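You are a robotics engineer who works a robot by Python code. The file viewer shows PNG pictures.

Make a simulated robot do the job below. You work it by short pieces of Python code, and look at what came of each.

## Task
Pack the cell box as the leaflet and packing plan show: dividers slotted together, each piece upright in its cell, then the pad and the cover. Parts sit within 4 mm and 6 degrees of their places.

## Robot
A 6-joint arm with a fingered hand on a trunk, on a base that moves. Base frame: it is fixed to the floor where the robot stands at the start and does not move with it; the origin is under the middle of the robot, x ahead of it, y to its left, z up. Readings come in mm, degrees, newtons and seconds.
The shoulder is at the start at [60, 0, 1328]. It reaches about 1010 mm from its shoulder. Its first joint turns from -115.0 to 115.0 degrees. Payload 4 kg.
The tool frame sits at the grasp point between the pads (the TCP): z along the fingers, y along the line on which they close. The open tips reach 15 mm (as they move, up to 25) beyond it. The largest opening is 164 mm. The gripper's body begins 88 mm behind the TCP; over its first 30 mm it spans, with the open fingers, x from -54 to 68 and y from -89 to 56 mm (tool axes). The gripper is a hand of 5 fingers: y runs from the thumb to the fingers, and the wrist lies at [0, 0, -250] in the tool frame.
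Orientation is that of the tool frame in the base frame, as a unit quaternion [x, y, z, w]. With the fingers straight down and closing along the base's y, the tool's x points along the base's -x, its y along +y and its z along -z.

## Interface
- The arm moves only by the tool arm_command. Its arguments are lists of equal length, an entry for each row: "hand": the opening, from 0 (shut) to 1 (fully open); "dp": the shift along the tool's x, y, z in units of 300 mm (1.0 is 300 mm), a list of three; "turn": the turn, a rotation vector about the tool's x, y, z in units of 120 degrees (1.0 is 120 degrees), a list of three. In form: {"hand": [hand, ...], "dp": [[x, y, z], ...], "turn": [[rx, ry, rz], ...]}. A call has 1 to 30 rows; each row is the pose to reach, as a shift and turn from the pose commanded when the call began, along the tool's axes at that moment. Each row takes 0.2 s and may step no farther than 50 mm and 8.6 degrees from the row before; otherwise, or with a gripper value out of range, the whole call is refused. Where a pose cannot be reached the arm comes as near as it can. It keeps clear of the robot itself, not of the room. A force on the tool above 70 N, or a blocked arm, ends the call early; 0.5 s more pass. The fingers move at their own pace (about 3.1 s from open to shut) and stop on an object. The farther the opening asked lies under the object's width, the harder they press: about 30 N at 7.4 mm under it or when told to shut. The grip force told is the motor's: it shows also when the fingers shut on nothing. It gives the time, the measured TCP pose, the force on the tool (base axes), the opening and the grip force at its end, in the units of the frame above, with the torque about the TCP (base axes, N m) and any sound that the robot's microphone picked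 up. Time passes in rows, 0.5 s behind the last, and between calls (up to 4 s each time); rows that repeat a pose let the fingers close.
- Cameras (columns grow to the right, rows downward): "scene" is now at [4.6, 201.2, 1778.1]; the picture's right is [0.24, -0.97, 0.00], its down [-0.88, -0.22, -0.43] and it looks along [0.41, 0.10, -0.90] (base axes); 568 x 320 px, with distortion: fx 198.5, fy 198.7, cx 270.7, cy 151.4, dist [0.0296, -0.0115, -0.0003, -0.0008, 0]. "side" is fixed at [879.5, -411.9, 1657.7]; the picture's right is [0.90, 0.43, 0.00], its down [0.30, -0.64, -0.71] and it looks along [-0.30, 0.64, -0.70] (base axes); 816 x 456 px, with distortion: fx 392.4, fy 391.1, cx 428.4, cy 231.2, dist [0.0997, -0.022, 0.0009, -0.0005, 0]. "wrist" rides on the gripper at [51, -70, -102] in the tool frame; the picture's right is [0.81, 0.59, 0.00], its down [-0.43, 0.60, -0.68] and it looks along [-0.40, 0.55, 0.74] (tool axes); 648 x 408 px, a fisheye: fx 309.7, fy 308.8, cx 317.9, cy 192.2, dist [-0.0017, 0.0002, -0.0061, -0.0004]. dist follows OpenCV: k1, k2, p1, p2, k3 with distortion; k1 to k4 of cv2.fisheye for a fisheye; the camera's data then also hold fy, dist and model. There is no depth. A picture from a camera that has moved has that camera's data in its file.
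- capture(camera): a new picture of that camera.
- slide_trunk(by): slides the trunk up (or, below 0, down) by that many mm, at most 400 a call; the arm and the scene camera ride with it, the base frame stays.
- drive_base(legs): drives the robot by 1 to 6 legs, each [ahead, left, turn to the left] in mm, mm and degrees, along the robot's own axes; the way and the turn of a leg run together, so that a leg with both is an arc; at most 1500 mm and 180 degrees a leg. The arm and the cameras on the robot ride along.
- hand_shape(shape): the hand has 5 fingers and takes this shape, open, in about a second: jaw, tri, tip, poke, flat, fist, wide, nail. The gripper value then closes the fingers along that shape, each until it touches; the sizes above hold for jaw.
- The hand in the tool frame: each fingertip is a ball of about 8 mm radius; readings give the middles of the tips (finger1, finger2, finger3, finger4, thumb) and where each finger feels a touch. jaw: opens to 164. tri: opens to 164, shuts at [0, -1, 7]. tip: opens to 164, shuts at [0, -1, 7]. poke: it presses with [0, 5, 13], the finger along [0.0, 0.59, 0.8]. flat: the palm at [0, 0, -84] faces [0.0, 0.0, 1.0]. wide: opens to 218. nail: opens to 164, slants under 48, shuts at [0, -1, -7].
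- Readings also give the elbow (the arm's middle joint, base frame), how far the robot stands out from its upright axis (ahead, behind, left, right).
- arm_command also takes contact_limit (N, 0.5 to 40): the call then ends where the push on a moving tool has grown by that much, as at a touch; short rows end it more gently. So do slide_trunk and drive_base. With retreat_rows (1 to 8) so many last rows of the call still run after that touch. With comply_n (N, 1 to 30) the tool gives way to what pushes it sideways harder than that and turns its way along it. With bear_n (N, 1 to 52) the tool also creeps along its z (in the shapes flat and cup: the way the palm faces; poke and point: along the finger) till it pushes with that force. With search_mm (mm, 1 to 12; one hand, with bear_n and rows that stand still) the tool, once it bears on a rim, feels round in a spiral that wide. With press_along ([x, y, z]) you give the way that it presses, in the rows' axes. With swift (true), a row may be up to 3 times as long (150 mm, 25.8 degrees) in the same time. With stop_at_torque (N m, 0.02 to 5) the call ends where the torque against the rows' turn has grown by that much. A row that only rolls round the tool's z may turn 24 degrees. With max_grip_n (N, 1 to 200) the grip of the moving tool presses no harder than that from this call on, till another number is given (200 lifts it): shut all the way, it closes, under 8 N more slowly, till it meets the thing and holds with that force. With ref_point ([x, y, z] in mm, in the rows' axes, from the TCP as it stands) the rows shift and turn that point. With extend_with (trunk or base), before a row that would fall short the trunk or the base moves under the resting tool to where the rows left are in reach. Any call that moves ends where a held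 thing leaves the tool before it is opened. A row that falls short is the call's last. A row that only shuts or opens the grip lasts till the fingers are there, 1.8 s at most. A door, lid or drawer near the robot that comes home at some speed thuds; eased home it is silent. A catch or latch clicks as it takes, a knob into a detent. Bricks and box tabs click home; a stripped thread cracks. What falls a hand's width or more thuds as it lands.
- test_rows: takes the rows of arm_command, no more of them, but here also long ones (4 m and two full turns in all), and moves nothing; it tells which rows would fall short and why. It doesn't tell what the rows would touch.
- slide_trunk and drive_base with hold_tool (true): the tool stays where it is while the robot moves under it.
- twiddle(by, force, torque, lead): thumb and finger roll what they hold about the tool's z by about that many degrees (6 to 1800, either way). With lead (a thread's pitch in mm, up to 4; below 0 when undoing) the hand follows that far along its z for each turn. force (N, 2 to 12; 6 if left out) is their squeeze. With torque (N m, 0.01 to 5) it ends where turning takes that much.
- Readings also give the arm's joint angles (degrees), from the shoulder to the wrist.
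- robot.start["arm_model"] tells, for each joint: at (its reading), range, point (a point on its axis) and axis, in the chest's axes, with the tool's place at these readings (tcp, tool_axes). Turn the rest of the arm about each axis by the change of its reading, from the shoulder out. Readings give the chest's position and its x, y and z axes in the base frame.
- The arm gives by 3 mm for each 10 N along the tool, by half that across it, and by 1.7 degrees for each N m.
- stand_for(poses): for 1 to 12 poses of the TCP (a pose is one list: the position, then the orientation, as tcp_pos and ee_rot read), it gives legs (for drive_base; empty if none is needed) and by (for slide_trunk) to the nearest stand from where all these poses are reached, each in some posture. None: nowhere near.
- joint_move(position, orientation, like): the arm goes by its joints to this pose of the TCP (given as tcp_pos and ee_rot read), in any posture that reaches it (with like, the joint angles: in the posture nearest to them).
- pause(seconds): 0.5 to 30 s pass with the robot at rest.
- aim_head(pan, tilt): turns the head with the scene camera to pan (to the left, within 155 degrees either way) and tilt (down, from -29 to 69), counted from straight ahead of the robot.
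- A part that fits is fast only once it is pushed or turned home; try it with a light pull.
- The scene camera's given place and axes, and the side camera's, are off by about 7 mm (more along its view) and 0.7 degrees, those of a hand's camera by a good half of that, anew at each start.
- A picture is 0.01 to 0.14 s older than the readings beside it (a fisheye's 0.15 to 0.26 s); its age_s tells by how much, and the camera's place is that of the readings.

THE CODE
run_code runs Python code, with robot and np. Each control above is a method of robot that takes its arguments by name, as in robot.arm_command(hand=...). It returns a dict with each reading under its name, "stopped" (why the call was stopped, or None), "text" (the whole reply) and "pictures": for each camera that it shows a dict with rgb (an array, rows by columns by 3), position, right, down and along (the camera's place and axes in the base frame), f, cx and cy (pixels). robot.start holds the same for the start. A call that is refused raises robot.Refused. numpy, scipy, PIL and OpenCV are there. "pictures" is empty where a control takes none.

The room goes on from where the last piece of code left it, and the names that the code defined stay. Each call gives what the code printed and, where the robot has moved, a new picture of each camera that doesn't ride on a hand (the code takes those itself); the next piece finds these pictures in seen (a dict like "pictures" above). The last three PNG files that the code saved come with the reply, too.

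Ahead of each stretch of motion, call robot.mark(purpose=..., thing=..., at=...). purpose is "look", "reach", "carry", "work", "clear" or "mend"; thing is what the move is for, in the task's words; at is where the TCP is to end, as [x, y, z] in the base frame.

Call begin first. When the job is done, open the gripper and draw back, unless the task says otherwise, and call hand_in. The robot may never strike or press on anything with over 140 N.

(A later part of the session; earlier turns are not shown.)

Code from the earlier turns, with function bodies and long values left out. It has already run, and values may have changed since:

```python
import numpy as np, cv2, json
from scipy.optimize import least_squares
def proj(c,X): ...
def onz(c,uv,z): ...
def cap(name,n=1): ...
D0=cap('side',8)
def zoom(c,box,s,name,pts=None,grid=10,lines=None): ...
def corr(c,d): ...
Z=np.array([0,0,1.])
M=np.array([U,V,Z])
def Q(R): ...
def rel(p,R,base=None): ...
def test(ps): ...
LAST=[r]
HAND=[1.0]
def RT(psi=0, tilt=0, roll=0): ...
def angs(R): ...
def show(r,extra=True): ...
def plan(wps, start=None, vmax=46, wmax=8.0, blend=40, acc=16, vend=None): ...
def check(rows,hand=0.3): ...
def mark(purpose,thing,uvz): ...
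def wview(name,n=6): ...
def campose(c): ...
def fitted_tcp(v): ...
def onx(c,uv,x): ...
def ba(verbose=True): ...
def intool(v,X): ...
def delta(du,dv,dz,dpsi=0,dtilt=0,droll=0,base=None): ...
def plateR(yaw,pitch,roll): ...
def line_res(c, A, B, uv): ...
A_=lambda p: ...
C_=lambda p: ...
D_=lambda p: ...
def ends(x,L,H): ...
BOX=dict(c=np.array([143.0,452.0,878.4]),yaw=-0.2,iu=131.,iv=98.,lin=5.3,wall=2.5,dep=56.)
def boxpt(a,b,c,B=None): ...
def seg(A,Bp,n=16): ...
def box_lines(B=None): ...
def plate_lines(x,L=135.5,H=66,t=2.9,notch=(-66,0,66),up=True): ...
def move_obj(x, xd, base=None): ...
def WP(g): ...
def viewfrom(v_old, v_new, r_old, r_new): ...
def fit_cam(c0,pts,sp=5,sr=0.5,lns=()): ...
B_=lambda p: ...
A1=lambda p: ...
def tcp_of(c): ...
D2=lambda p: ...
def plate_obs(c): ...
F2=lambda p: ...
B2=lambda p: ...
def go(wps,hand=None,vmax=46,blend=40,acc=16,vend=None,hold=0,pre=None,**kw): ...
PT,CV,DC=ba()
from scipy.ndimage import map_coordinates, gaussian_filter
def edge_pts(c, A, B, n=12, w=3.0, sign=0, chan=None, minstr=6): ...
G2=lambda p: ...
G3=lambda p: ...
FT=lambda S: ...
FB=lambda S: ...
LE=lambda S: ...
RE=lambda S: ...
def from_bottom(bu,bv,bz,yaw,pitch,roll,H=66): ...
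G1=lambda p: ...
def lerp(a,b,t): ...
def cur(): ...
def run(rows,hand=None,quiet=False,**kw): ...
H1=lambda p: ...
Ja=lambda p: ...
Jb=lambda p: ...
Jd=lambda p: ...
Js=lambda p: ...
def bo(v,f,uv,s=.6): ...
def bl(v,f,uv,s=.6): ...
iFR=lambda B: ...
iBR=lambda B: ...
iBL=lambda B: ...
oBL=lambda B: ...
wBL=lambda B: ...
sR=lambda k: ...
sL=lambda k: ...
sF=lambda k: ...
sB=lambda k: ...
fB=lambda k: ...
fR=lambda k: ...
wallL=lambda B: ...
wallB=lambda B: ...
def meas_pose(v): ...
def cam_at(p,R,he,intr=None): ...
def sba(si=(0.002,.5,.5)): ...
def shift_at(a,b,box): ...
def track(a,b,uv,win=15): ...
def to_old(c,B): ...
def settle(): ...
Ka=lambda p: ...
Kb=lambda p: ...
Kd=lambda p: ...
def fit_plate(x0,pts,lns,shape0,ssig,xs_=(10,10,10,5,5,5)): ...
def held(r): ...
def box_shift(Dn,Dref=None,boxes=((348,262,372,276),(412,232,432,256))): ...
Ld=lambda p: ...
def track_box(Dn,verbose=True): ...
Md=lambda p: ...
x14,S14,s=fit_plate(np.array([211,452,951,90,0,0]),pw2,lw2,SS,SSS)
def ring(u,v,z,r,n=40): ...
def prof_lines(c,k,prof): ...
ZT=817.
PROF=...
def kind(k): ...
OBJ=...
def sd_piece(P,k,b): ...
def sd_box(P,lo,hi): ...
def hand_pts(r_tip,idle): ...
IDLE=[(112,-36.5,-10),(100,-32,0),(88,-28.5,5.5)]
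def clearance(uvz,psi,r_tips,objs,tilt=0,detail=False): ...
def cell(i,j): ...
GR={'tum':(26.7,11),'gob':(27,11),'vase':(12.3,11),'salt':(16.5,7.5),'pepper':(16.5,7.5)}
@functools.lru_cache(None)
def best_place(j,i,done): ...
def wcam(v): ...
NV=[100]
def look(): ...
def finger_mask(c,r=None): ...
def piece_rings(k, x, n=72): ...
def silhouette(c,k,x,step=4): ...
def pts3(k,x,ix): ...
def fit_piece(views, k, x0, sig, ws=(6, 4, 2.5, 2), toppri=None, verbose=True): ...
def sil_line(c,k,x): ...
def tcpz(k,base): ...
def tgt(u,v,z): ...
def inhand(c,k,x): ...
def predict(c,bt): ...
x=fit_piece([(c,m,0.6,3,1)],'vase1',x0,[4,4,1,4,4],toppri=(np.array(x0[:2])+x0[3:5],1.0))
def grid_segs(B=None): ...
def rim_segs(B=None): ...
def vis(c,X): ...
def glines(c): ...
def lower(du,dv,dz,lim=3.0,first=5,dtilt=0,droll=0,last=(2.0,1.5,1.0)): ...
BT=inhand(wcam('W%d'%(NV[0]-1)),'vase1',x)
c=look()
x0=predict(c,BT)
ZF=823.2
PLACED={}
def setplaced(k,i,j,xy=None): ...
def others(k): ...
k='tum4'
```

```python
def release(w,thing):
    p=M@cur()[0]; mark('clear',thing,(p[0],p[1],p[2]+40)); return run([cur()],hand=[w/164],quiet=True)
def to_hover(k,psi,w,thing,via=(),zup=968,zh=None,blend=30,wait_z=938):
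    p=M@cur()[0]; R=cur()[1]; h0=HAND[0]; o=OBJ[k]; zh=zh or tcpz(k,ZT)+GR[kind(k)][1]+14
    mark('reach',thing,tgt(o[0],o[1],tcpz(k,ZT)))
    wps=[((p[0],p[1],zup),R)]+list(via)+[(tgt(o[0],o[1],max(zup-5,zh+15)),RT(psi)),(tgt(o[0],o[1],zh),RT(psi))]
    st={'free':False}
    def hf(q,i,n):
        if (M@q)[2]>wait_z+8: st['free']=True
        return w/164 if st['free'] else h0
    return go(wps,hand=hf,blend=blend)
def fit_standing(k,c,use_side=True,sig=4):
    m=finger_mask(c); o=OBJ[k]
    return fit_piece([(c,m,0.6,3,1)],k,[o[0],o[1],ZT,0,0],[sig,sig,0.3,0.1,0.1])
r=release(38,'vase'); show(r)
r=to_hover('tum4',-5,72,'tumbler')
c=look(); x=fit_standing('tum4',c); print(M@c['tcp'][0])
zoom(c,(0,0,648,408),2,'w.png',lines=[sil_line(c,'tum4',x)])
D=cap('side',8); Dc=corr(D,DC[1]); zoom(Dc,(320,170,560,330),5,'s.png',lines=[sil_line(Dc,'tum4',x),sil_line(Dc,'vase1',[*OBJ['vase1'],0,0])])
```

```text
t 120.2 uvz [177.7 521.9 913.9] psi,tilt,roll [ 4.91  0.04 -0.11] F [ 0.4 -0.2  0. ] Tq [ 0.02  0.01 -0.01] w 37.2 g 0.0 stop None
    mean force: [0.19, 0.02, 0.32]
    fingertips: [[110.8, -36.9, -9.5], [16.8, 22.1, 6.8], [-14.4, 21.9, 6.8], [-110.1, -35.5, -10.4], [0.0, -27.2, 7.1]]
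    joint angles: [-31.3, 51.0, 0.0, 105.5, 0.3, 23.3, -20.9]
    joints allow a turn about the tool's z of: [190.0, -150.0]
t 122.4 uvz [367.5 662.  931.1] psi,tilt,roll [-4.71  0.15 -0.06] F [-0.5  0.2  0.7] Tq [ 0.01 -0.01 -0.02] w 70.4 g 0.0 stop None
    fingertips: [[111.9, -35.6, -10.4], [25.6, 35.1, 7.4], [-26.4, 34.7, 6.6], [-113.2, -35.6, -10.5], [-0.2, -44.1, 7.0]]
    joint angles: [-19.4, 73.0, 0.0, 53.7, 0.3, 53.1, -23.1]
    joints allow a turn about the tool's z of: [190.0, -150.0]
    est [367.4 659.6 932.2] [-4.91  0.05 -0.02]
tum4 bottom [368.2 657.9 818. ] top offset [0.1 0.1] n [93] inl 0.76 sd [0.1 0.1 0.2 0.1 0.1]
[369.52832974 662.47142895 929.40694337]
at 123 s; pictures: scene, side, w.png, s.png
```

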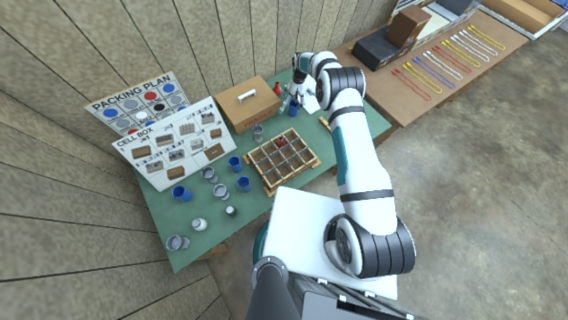

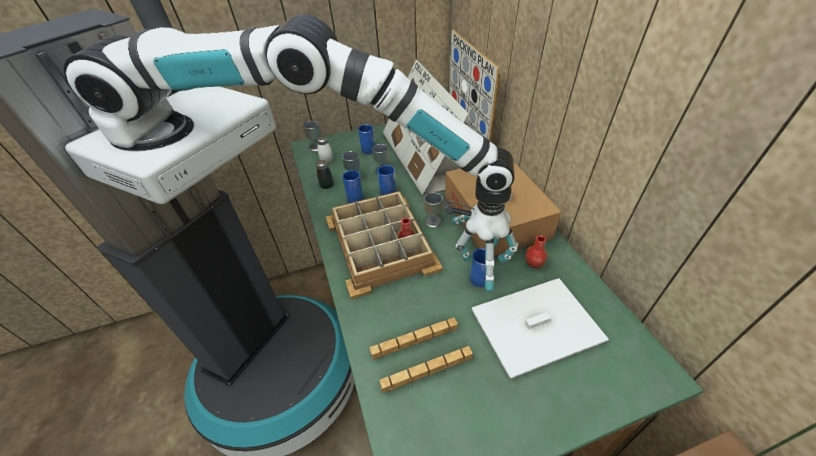

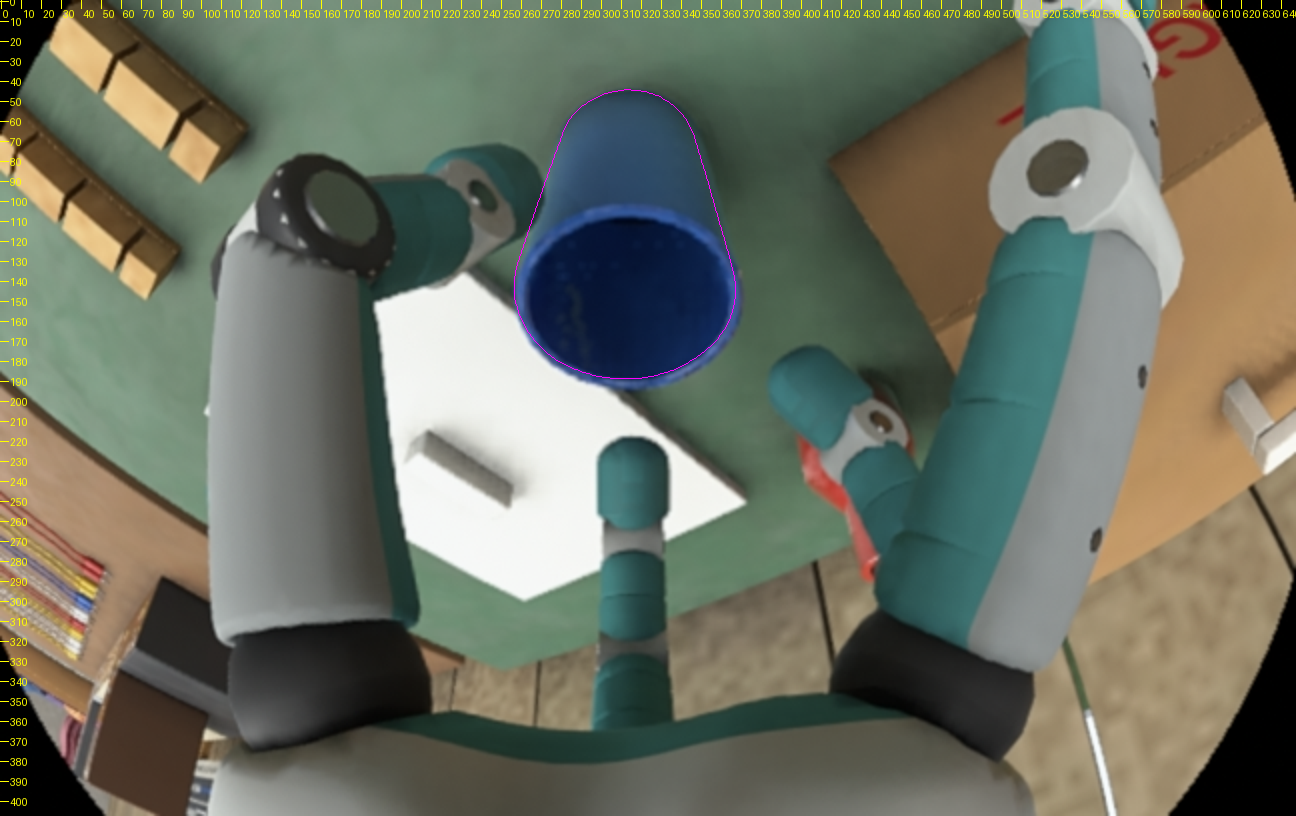

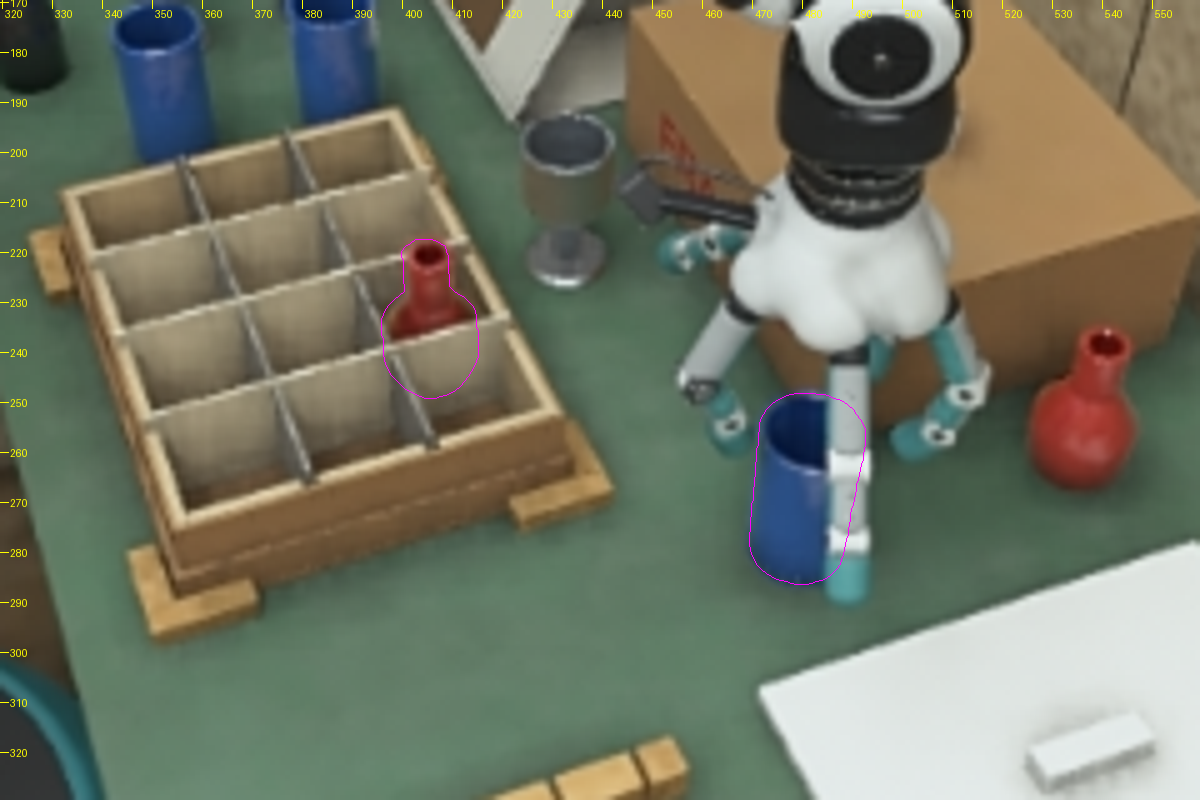

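```python
def circ(u,v,z,r,n=72): 
    a=np.linspace(0,2*np.pi,n+1); return np.c_[u+r*np.cos(a),v+r*np.sin(a),np.full(n+1,z)]@M
m=finger_mask(c)
for H,Rt_,Rb in [(93,26.7,25),(95,26.7,25),(95,27,24),(95,27,23),(96,27,24),(97,26.5,24)]:
    PROF['tum']=[(0,Rb),(H,Rt_)]; print(H,Rt_,Rb,end=' ')
    x=fit_piece([(c,m,0.6,3,1)],'tum4',[368.7,659.5,ZT,0,0],[4,4,1.0,0.1,0.1])
PROF['tum']=[(0,24),(95,27)]
x=fit_piece([(c,m,0.6,3,1)],'tum4',[368.7,659.5,ZT,0,0],[4,4,1.0,0.1,0.1])
zoom(c,(230,30,400,210),6,'w.png',lines=[sil_line(c,'tum4',x),proj(c,circ(x[0],x[1],x[2]+95,27))])
zoom(corr(D0,DC[1]),(455,235,510,300),14,'s.png',lines=[sil_line(corr(D0,DC[1]),'tum4',x)])
```

```text
93 26.7 25 tum4 bottom [367.9 657.2 819.4] top offset [0. 0.] n [92] inl 0.75 sd [0.1 0.1 0.2 0.1 0.1]
95 26.7 25 tum4 bottom [368.4 657.6 817. ] top offset [ 0. -0.] n [88] inl 0.74 sd [0.1 0.1 0.2 0.1 0.1]
95 27 24 tum4 bottom [367.4 656.7 818. ] top offset [-0.  0.] n [89] inl 0.79 sd [0.1 0.1 0.2 0.1 0.1]
95 27 23 tum4 bottom [366.8 655.4 819.5] top offset [-0.  0.] n [80] inl 0.8 sd [0.1 0.1 0.2 0.1 0.1]
96 27 24 tum4 bottom [367.6 656.8 816.8] top offset [-0. -0.] n [90] inl 0.81 sd [0.1 0.2 0.2 0.1 0.1]
97 26.5 24 tum4 bottom [368.6 656.7 816.4] top offset [0. 0.] n [81] inl 0.77 sd [0.1 0.1 0.2 0.1 0.1]
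tum4 bottom [367.4 656.7 818. ] top offset [-0.  0.] n [89] inl 0.79 sd [0.1 0.1 0.2 0.1 0.1]
at 123 s; pictures: w.png, s.png
```

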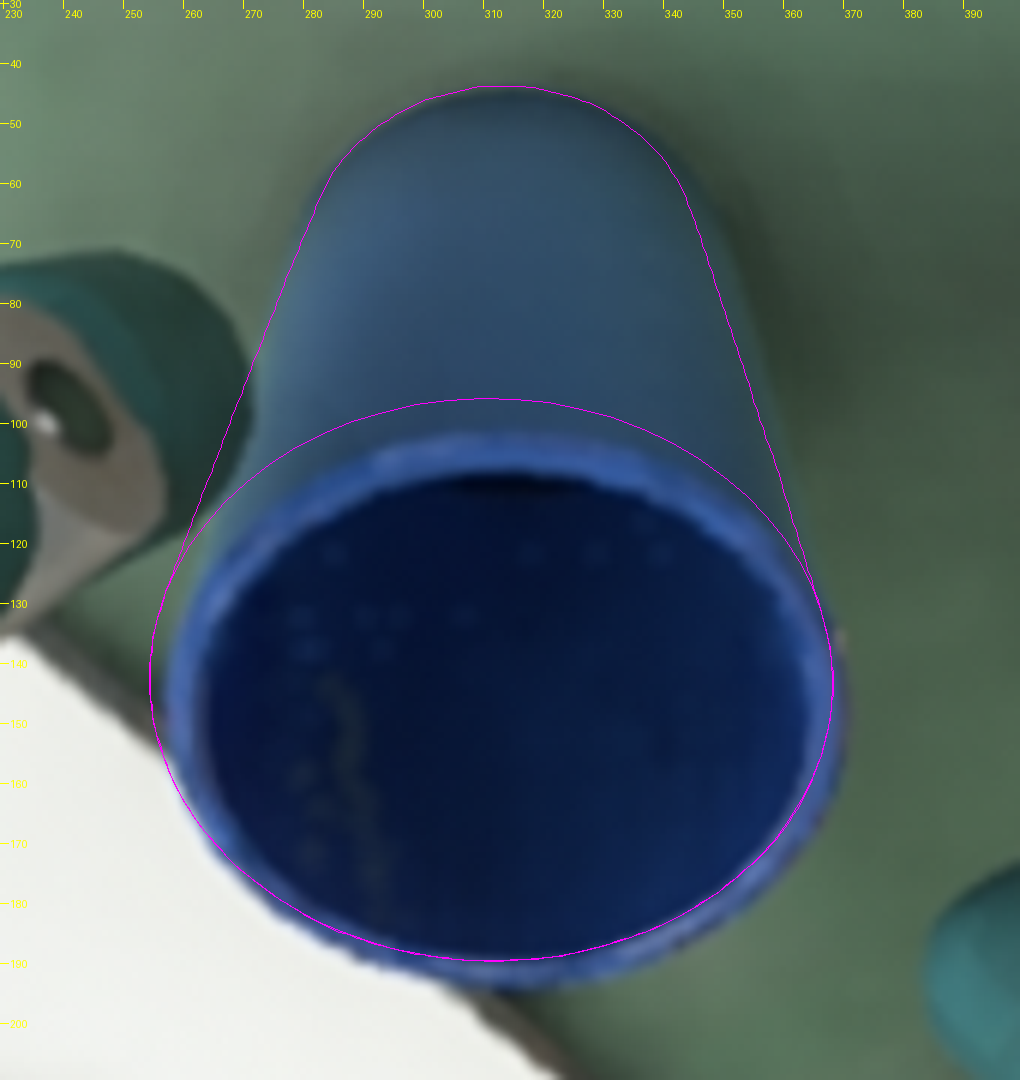

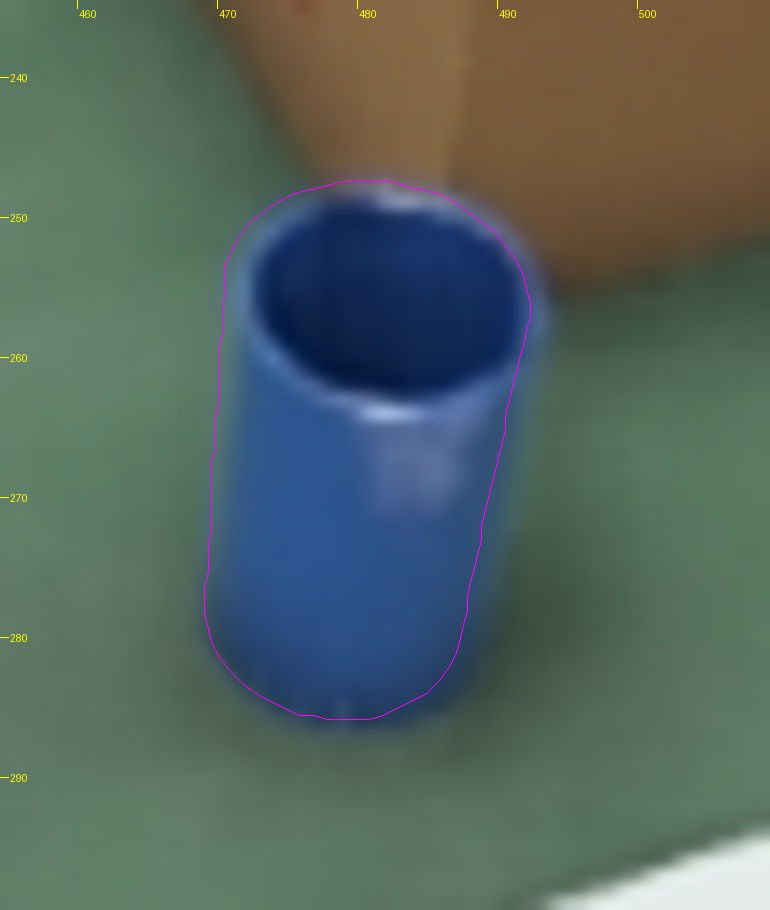

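```python
def circ_res(c,uv,u,v,z,r):
    P=np.array([M@onz(c,p,z) for p in uv]); return np.hypot(P[:,0]-u,P[:,1]-v)-r
outer=[(257,146),(370.7,148),(313,101.5),(313,194.5),(280,185.5),(350,183.8),(275,112.5),(350,113.5)]
inner=[(263.5,147),(364,148),(313,108),(313,189.3)]
bot=[(313,44),(295,49),(331,47.5),(284,58),(343,56)]
def res(y): return np.r_[circ_res(c,outer,y[0],y[1],y[2],y[3]),circ_res(c,inner,y[0],y[1],y[2],y[4]),0.5*circ_res(c,bot,y[0],y[1],ZT,y[3])]
s=least_squares(res,[368,659,910,26.7,24]); print(s.x.round(2),s.fun.round(2))
y=s.x; PROF['tum']=[(0,y[3]),(y[2]-ZT,y[3])]
zoom(c,(230,30,400,210),6,'w.png',lines=[sil_line(c,'tum4',[y[0],y[1],ZT,0,0]),proj(c,circ(*y[:4]))])
zoom(corr(D0,DC[1]),(455,235,510,300),14,'s.png',lines=[sil_line(corr(D0,DC[1]),'tum4',[y[0],y[1],ZT,0,0])])
```

```text
Traceback (most recent call last):
  File "code101", line 7, in <module>
    s=least_squares(res,[368,659,910,26.7,24]); print(s.x.round(2),s.fun.round(2))
  File "code101", line 6, in res
    def res(y): return np.r_[circ_res(c,outer,y[0],y[1],y[2],y[3]),circ_res(c,inner,y[0],y[1],y[2],y[4]),0.5*circ_res(c,bot,y[0],y[1],ZT,y[3])]
                             ~~~~~~~~^^^^^^^^^^^^^^^^^^^^^^^^^^^^^
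  File "code101", line 2, in circ_res
    P=np.array([M@onz(c,p,z) for p in uv]); return np.hypot(P[:,0]-u,P[:,1]-v)-r
                ~^~~~~~~~~~~
ValueError: matmul: Input operand 1 has a mismatch in its core dimension 0, with gufunc signature (n?,k),(k,m?)->(n?,m?) (size 1 is different from 3)
at 123 s; pictures: none, as the robot has not moved
```

```python
def circ_res(c,uv,u,v,z,r):
    P=onz(c,np.array(uv,float),z)@M.T; return np.hypot(P[:,0]-u,P[:,1]-v)-r
s=least_squares(res,[368,659,910,26.7,24]); print(s.x.round(2),s.fun.round(2))
y=s.x; PROF['tum']=[(0,y[3]),(y[2]-ZT,y[3])]
zoom(c,(230,30,400,210),6,'w.png',lines=[sil_line(c,'tum4',[y[0],y[1],ZT,0,0]),proj(c,circ(*y[:4]))])
zoom(corr(D0,DC[1]),(455,235,510,300),14,'s.png',lines=[sil_line(corr(D0,DC[1]),'tum4',[y[0],y[1],ZT,0,0])])
```

```text
[369.37 660.48 911.29  27.75  24.35] [-0.24  0.1  -0.07  0.16  0.09  0.03  0.36 -0.43 -0.04  0.23  0.1  -0.28
  0.01  0.02 -0.05  0.12 -0.09]
at 123 s; pictures: w.png, s.png
```

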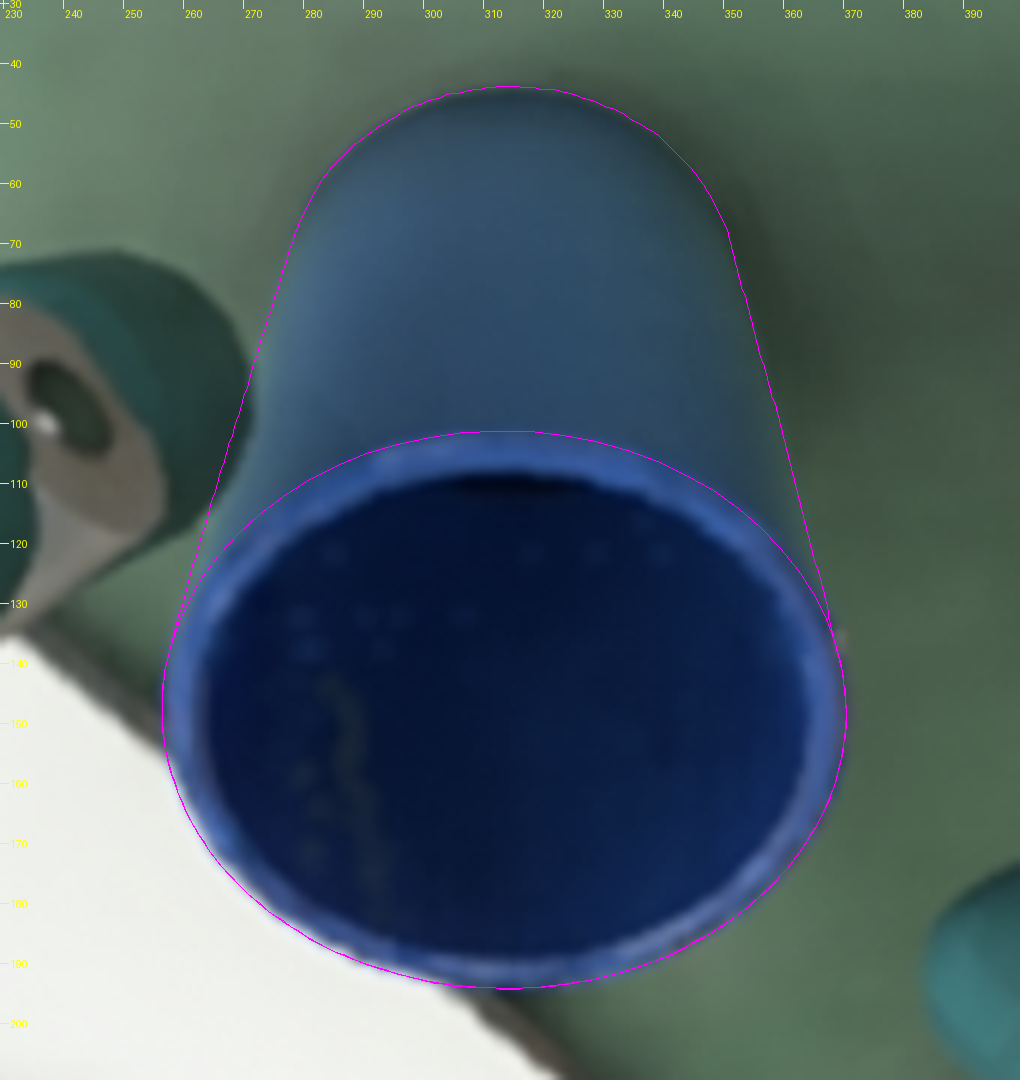

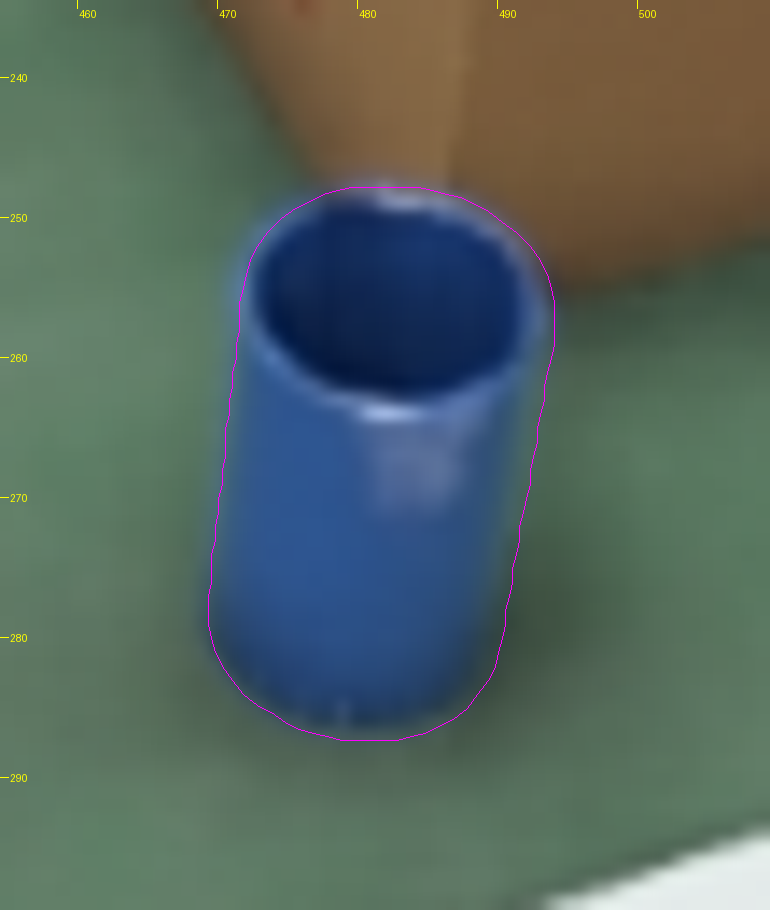

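```python
PROF['tum']=[(0,27.5),(95,27.5)]; GR['tum']=(27.5,11)
def grab(k,xy,c,f=12,dz=0):
    p=M@c['tcp'][0]; R=c['tcp'][1]; off=M@(R@np.array([0,0.8,0]))
    w=delta(xy[0]+off[0]-p[0],xy[1]+off[1]-p[1],tcpz(k,ZT)+dz-p[2]); rows=plan([(M@w[0],w[1])])
    return run(rows+[rows[-1]],[HAND[0]]*len(rows)+[0.0],max_grip_n=f)
def rim_pts(c,u,v,z,r,mask,w,sign=1,n=72):
    g=gaussian_filter(c['rgb'].astype(float).mean(2),0.7); P=proj(c,circ(u,v,z,r,n))[:-1]; Q=proj(c,circ(u,v,z,r+1,n))[:-1]
    t=np.roll(P,-1,0)-np.roll(P,1,0); N=np.c_[-t[:,1],t[:,0]]; N/=np.linalg.norm(N,axis=1,keepdims=True); N*=np.sign(((Q-P)*N).sum(1))[:,None]
    s=np.arange(-w,w+.01,.2); pr=map_coordinates(g,[P[:,1:2]+s*N[:,1:2],P[:,0:1]+s*N[:,0:1]],order=3,prefilter=False); gr=np.gradient(pr,.2,axis=1)*sign
    i=(gr*np.exp(-.5*(s/w)**2)).argmax(1); ok=(i>1)&(i<len(s)-2)&(gr[np.arange(n),i]>3)
    if mask is not None: ok&=mask[np.clip(P[:,1].astype(int),0,mask.shape[0]-1),np.clip(P[:,0].astype(int),0,mask.shape[1]-1)]==0
    return (P+s[i][:,None]*N)[ok]
def fit_rim(c,x0,r,mask=None,sz=1.0,sign=1,ws=(9,5,3,2),verbose=True):
    y=np.array(x0,float)
    for w in ws:
        E=rim_pts(c,*y,r,mask,w,sign)
        s=least_squares(lambda q:np.r_[circ_res(c,E,*q,r)/0.4,(q[2]-x0[2])/sz*3],y,loss='cauchy'); y=s.x
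    if verbose: print('rim',y.round(1),'n',len(E),'inl',(np.abs(s.fun)<1.5).mean().round(2))
    return y
print(fit_rim(c,[368.7,659.5,912],24.2))
r=grab('tum4',(369.1,660.2),c)
c=look(); show(LAST[0]); print(M@c['tcp'][0]); y=fit_rim(c,[369.1,660.2,912],24.2)
x=[369.1,660.2,ZT,y[0]-369.1,y[1]-660.2]
zoom(c,(200,0,440,260),4,'w.png',lines=[sil_line(c,'tum4',x),proj(c,circ(*y,24.2))])
```

```text
rim [368.4 659.6 912.8] n 72 inl 0.99
[368.44579091 659.58461667 912.84929594]
t 124.9 uvz [366.9 659.8 910.5] psi,tilt,roll [-4.71  0.15 -0.06] F [0.3 1.3 0.5] Tq [-0.01  0.01  0.02] w 49.2 g 11.8 stop None
    fingertips: [[111.2, -35.7, -8.8], [18.4, 25.7, 7.1], [-20.3, 25.8, 7.2], [-111.6, -36.5, -9.1], [-0.5, -33.2, 7.0]]
    touch: [-, [14.8, 22.4, 7.4], [-15.4, 22.4, 6.6], -, [0.8, -28.0, 7.2]]
    joint angles: [-19.3, 75.3, 0.0, 52.6, 0.3, 51.8, -23.2]
    joints allow a turn about the tool's z of: [190.0, -150.0]
    est [367.  658.6 910.7] [-4.85  0.08 -0.03]
t 125.4 uvz [366.9 659.5 910.2] psi,tilt,roll [-4.71  0.15 -0.06] F [ 0.2 -0.1 -1.1] Tq [-0.03 -0.01  0.  ] w 49.7 g 12.2 stop None
    mean force: [0.09, 0.01, -0.11]
    fingertips: [[100.7, -33.3, -0.8], [18.4, 25.7, 7.1], [-20.6, 25.8, 5.9], [-102.3, -33.1, -1.9], [-0.1, -33.2, 5.5]]
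    touch: [-, [14.4, 22.2, 6.5], [-15.2, 22.5, 6.1], -, [1.1, -28.7, 5.5]]
    joint angles: [-19.3, 75.3, 0.0, 52.6, 0.3, 51.9, -23.2]
[368.66320352 659.90004947 907.61070638]
rim [368.3 659.  912.3] n 72 inl 0.99
at 125 s; pictures: scene, side, w.png
```

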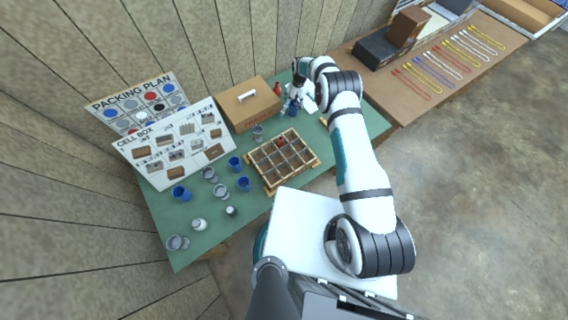

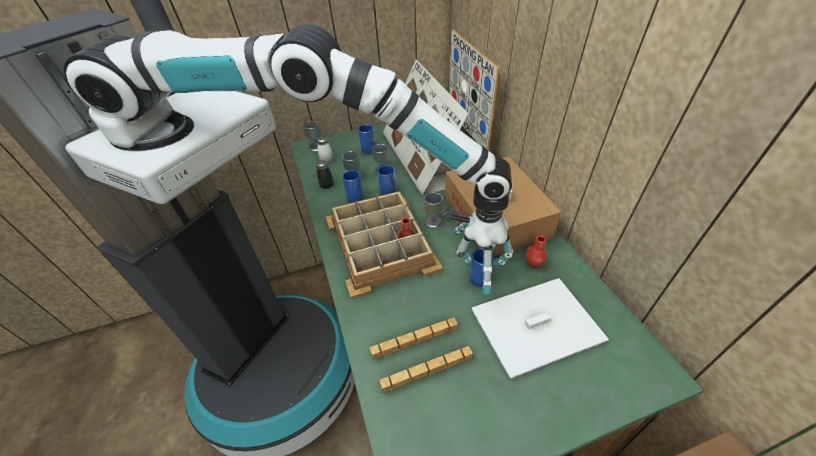

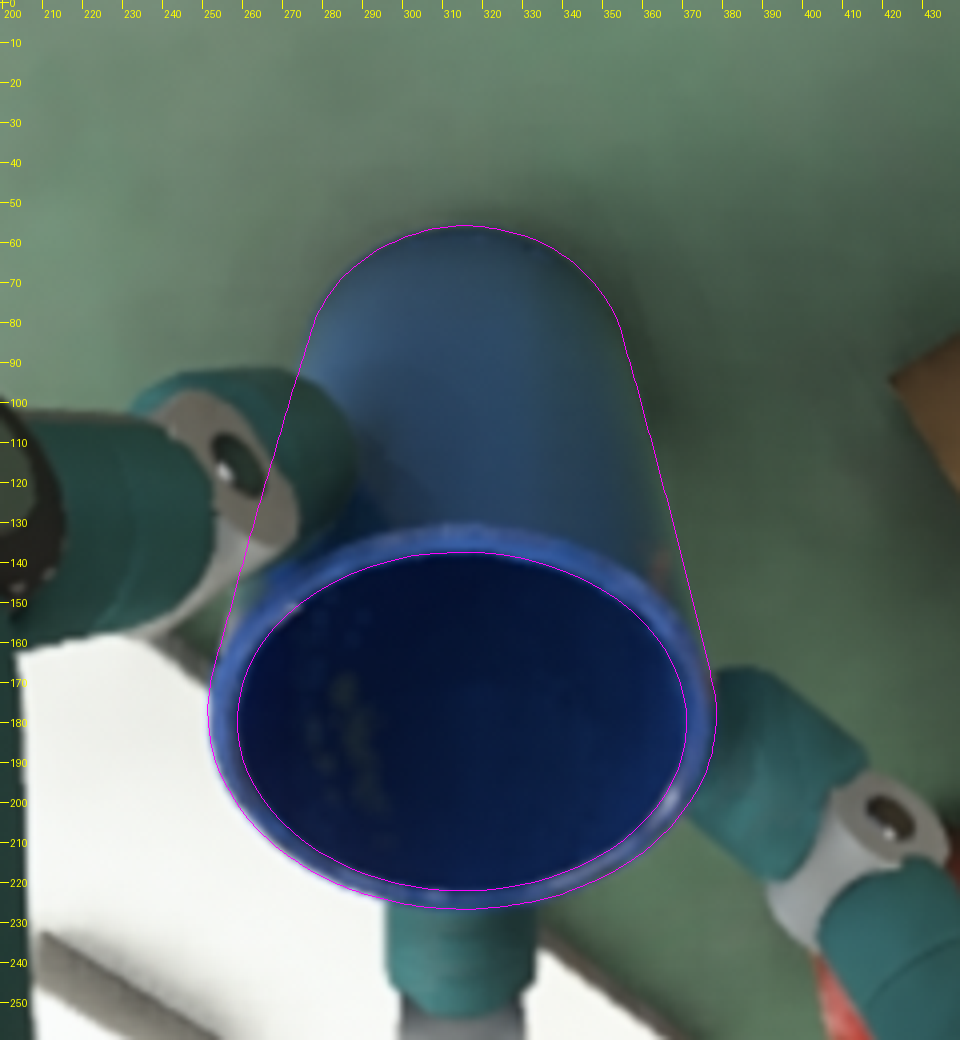

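```python
def carry(k,i,j,psi,thing,via=(),zup=1005,zb=897.5,blend=35,off=None):
    cc=cell(i,j); p0=M@cur()[0]; mark('carry',thing,tgt(*cc,tcpz(k,ZF)))
    o=M@(RT(psi)@np.array([0,2.0,0])) if off is None else off
    return go([((p0[0],p0[1],zup),cur()[1])]+list(via)+[(tgt(cc[0]+o[0],cc[1]+o[1],max(zup-2,tcpz(k,zb)+10)),RT(psi)),(tgt(cc[0]+o[0],cc[1]+o[1],tcpz(k,zb)),RT(psi))],hand=0.0,blend=blend)
BT=inhand(c,'tum4',x); print(np.round(BT,1))
r=carry('tum4',4,3,2,'tumbler')
c=look(); show(LAST[0],False); print(LAST[0].get('mean_force')); m=finger_mask(c); x0=predict(c,BT); print(np.round(x0,1),M@c['tcp'][0])
y=fit_rim(c,[x0[0]+x0[3],x0[1]+x0[4],x0[2]+95],24.2)
zoom(c,(120,0,520,260),3.5,'w.png',lines=[sil_line(c,'tum4',x0),proj(c,circ(*y,24.2))]+glines(c))
D=cap('side',8); Dc=corr(D,DC[1]); zoom(Dc,(370,180,470,280),10,'s.png',lines=[sil_line(Dc,'tum4',x0)])
```

```text
[[-0.6  0.1 90.6]
 [ 0.3 -0.9 -4.4]]
t 127.7 uvz [243.  520.  990.7] psi,tilt,roll [ 2.08 -0.19  0.17] F [-0.5  0.6 -1.9] Tq [-0.01  0.   -0.01] w 49.2 g 12.0 stop None
    fingertips: [[88.0, -29.3, 4.9], [18.4, 25.7, 7.1], [-19.1, 25.7, 5.7], [-91.9, -30.0, 5.3], [0.9, -32.8, 7.3]]
    touch: [-, [14.7, 22.1, 7.8], [-14.4, 23.0, 5.9], -, [0.8, -27.3, 6.6]]
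    joint angles: [-24.4, 42.2, 0.0, 105.5, -0.6, 32.3, -24.1]
    joints allow a turn about the tool's z of: [190.0, -140.0]
    est [243.4 519.3 990.1] [2. 0. 0.]
t 128.2 uvz [243.  519.9 990.9] psi,tilt,roll [ 1.97 -0.33  0.24] F [-0.5  0.8 -2. ] Tq [-0.04 -0.01  0.01] w 49.2 g 12.1 stop None
None
[246.5 519.8 898.8  -1.4  -0.8] [245.38947056 519.94791804 989.37773702]
rim [244.7 519.  994.3] n 72 inl 0.99
at 128 s; pictures: scene, side, w.png, s.png
```

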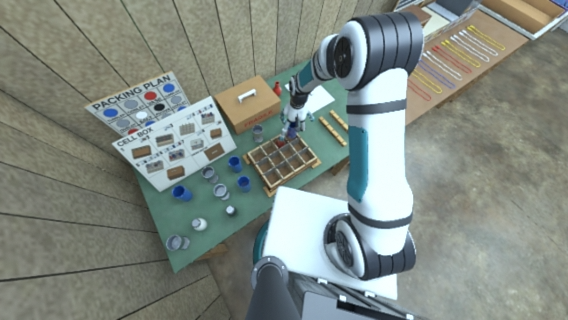

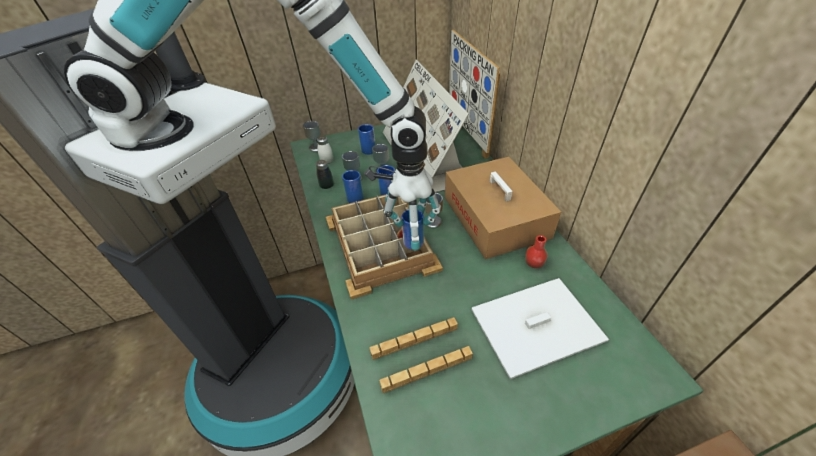

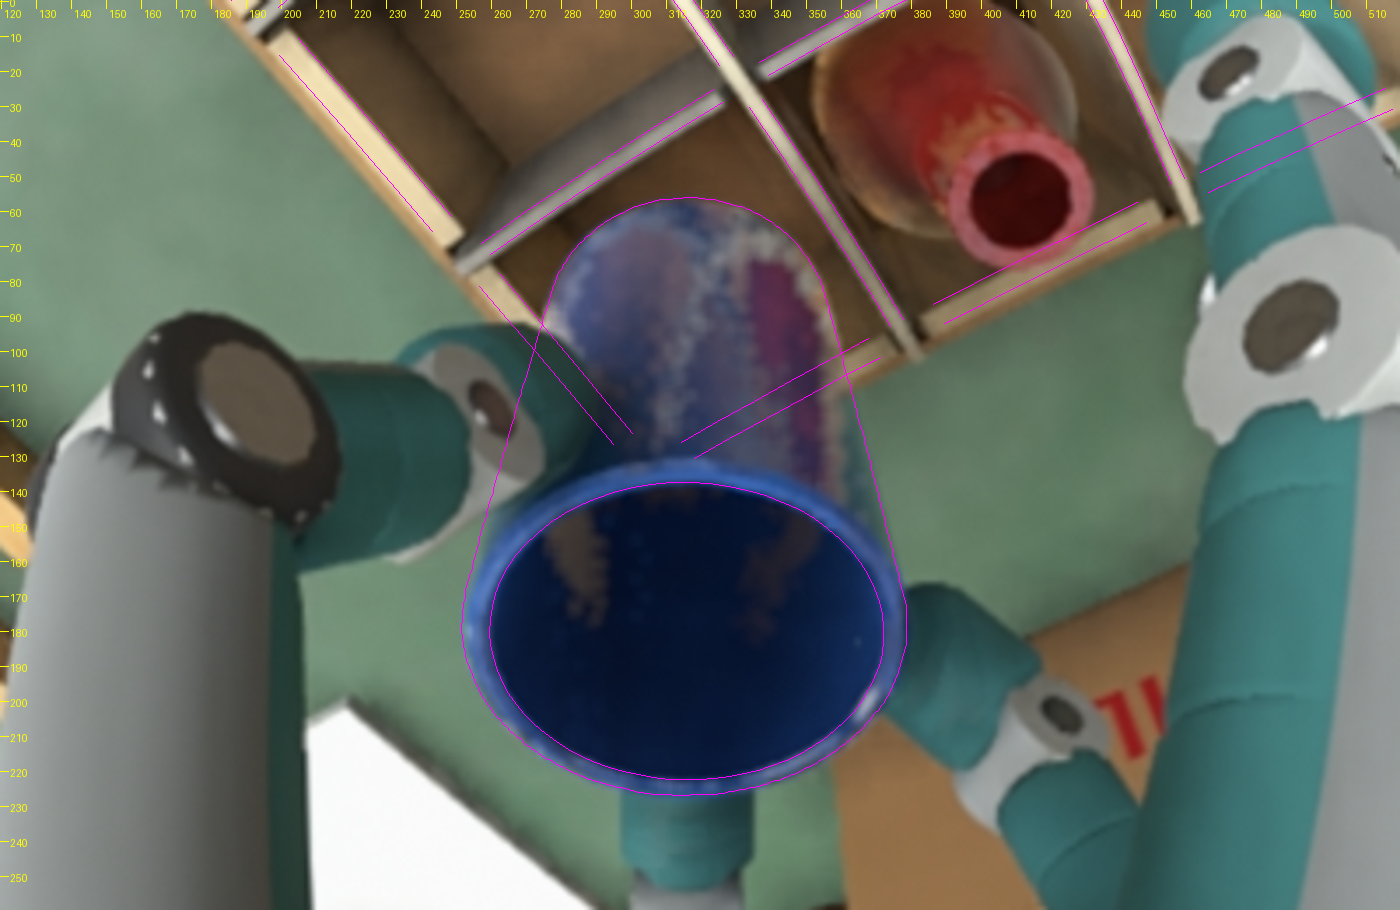

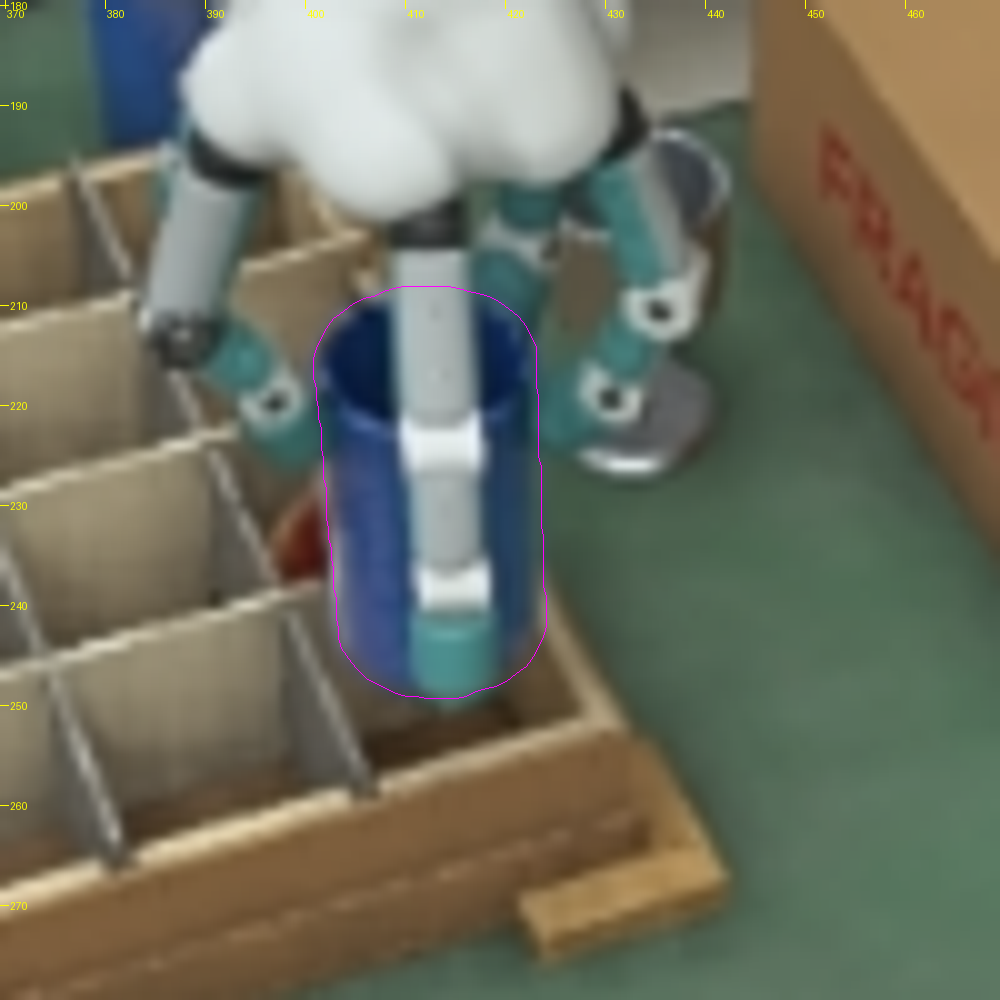

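```python
def strips():
    S=[]; A=[-131,-66.1,0,66.1,131]; Bv=[-97.5,-33.05,33.05,97.5]
    for a in A[1:-1]:
        for b0,b1 in zip(Bv[:-1],Bv[1:]): S+=[((a,b,10),(1,0,0),1.5) for b in np.linspace(b0+7,b1-7,7)]
    for b in Bv[1:-1]:
        for a0,a1 in zip(A[:-1],A[1:]): S+=[((a,b,10),(0,1,0),1.5) for a in np.linspace(a0+7,a1-7,7)]
    for s in(-1,1):
        for b0,b1 in zip(Bv[:-1],Bv[1:]): S+=[((s*133.65,b,0),(1,0,0),2.65) for b in np.linspace(b0+9,b1-9,6)]
        for a0,a1 in zip(A[:-1],A[1:]): S+=[((a,s*100.15,0),(0,1,0),2.65) for a in np.linspace(a0+9,a1-9,6)]
    return S
def occl_mask(c,extra=()):
    m=finger_mask(c)
    items=[(k,[*OBJ[k],0,0]) for k in PLACED]+list(extra)
    for k,x in items:
        P=np.concatenate(piece_rings(k,x,24)); P=P[(P@Z)>x[2]+50] if k in PLACED else P
        if k in PLACED: P=np.r_[P,circ(x[0],x[1],889,PROF[kind(k)][-1][1],24)]
        if vis(c,P).all(): cv2.fillConvexPoly(m,cv2.convexHull(np.round(proj(c,P)).astype(np.int32)),1)
    return cv2.dilate(m,np.ones((5,5),np.uint8))
def reg(c,extra=(),verbose=True):
    # shift (du,dv) of the real grid against the model, as this picture sees it
    m=occl_mask(c,extra); g=gaussian_filter(c['rgb'].astype(float).mean(2),0.6); R=plateR(BOX['yaw'],0,0); out={0:[],1:[]}; s=np.arange(-3.5,3.51,0.1)
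    for P,n,h in strips():
        X=boxpt(*P); N=R@np.array(n,float)
        if not vis(c,X[None])[0] or np.linalg.norm(X-c['position'])>270: continue
        uv=proj(c,X+np.outer([-6,0,6],N))
        if (uv<3).any() or (uv[:,0]>644).any() or (uv[:,1]>404).any() or m[uv[:,1].astype(int),uv[:,0].astype(int)].any(): continue
        def I(o): 
            q=proj(c,X+np.outer(s+o,N)); return map_coordinates(g,[q[:,1],q[:,0]],order=1)
        a=I(-h+.6)-I(-h-.6); b=I(h-.6)-I(h+.6); sc=np.minimum(a,b)+0.3*(a+b); i=sc.argmax()
        if 1<i<len(s)-2 and min(a[i],b[i])>5: out[int(n[1])].append(s[i])
    d=np.array([np.median(out[j]) if len(out[j])>3 else 0 for j in(0,1)])
    if verbose: print('grid shift',d.round(1),'n',[len(out[j]) for j in(0,1)],'iqr',[np.subtract(*np.percentile(out[j],[75,25])).round(1) if out[j] else None for j in(0,1)])
    return d
d=reg(c,[('tum4',x0)])
mid=np.array([(x0[0]*2+y[0])/3,(x0[1]*2+y[1])/3]); e=cell(4,3)+d-mid; print(e)
r=lower(e[0],e[1],-(x0[2]-ZF)-1.5)
c=look(); show(LAST[0]); x0=predict(c,BT); print(np.round(x0,1),M@c['tcp'][0]); y=fit_rim(c,[x0[0]+x0[3],x0[1]+x0[4],x0[2]+95],24.2); d=reg(c,[('tum4',x0)]); print('top off centre',y[:2]-cell(4,3)-d)
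zoom(c,(0,0,648,408),2,'w.png',lines=[proj(c,circ(*y,24.2))]+glines(c))
```

```text
grid shift [0.3 0.7] n [17, 14] iqr [np.float64(0.5), np.float64(0.7)]
[-0.79427704 -0.62327496]
t 132.0 uvz [242.  518.4 916.2] psi,tilt,roll [ 1.97 -0.33  0.24] F [ 0.2  0.2 -0.8] Tq [-0.04  0.03  0.05] w 49.3 g 11.8 stop None
    fingertips: [[88.0, -29.3, 4.9], [19.7, 26.3, 6.4], [-19.4, 27.1, 6.4], [-91.9, -30.0, 5.3], [-0.3, -32.0, 5.3]]
    touch: [-, [16.9, 21.6, 7.2], [-13.7, 22.0, 5.6], -, [0.9, -27.2, 6.2]]
    joint angles: [-24.6, 52.2, 0.0, 101.9, -0.7, 25.9, -23.9]
    joints allow a turn about the tool's z of: [190.0, -150.0]
    est [242.4 518.6 914. ] [ 1.99 -0.1   0.07]
t 132.5 uvz [242.  518.5 916.2] psi,tilt,roll [ 1.97 -0.19  0.17] F [-0.2 -0.3 -0.5] Tq [0.01 0.01 0.  ] w 49.2 g 12.0 stop None
    mean force: [-0.51, -0.25, -0.02]
    fingertips: [[88.0, -29.3, 4.9], [19.7, 26.3, 6.4], [-19.4, 27.1, 6.4], [-91.9, -30.0, 5.3], [-0.3, -32.0, 5.3]]
    touch: [-, [15.3, 22.0, 6.5], [-13.6, 23.1, 5.7], -, [1.0, -25.9, 5.9]]
    joint angles: [-24.5, 52.2, 0.0, 101.8, -0.6, 26.0, -24.0]
[244.3 518.8 822.9  -1.2  -0.7] [243.49765733 519.03147727 913.490078  ]
rim [242.7 518.4 918.1] n 70 inl 0.99
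grid shift [-0.8  1.3] n [13, 14] iqr [np.float64(0.9), np.float64(1.2)]
top off centre [-1.30175467 -1.10257462]
at 132 s; pictures: scene, side, w.png
```

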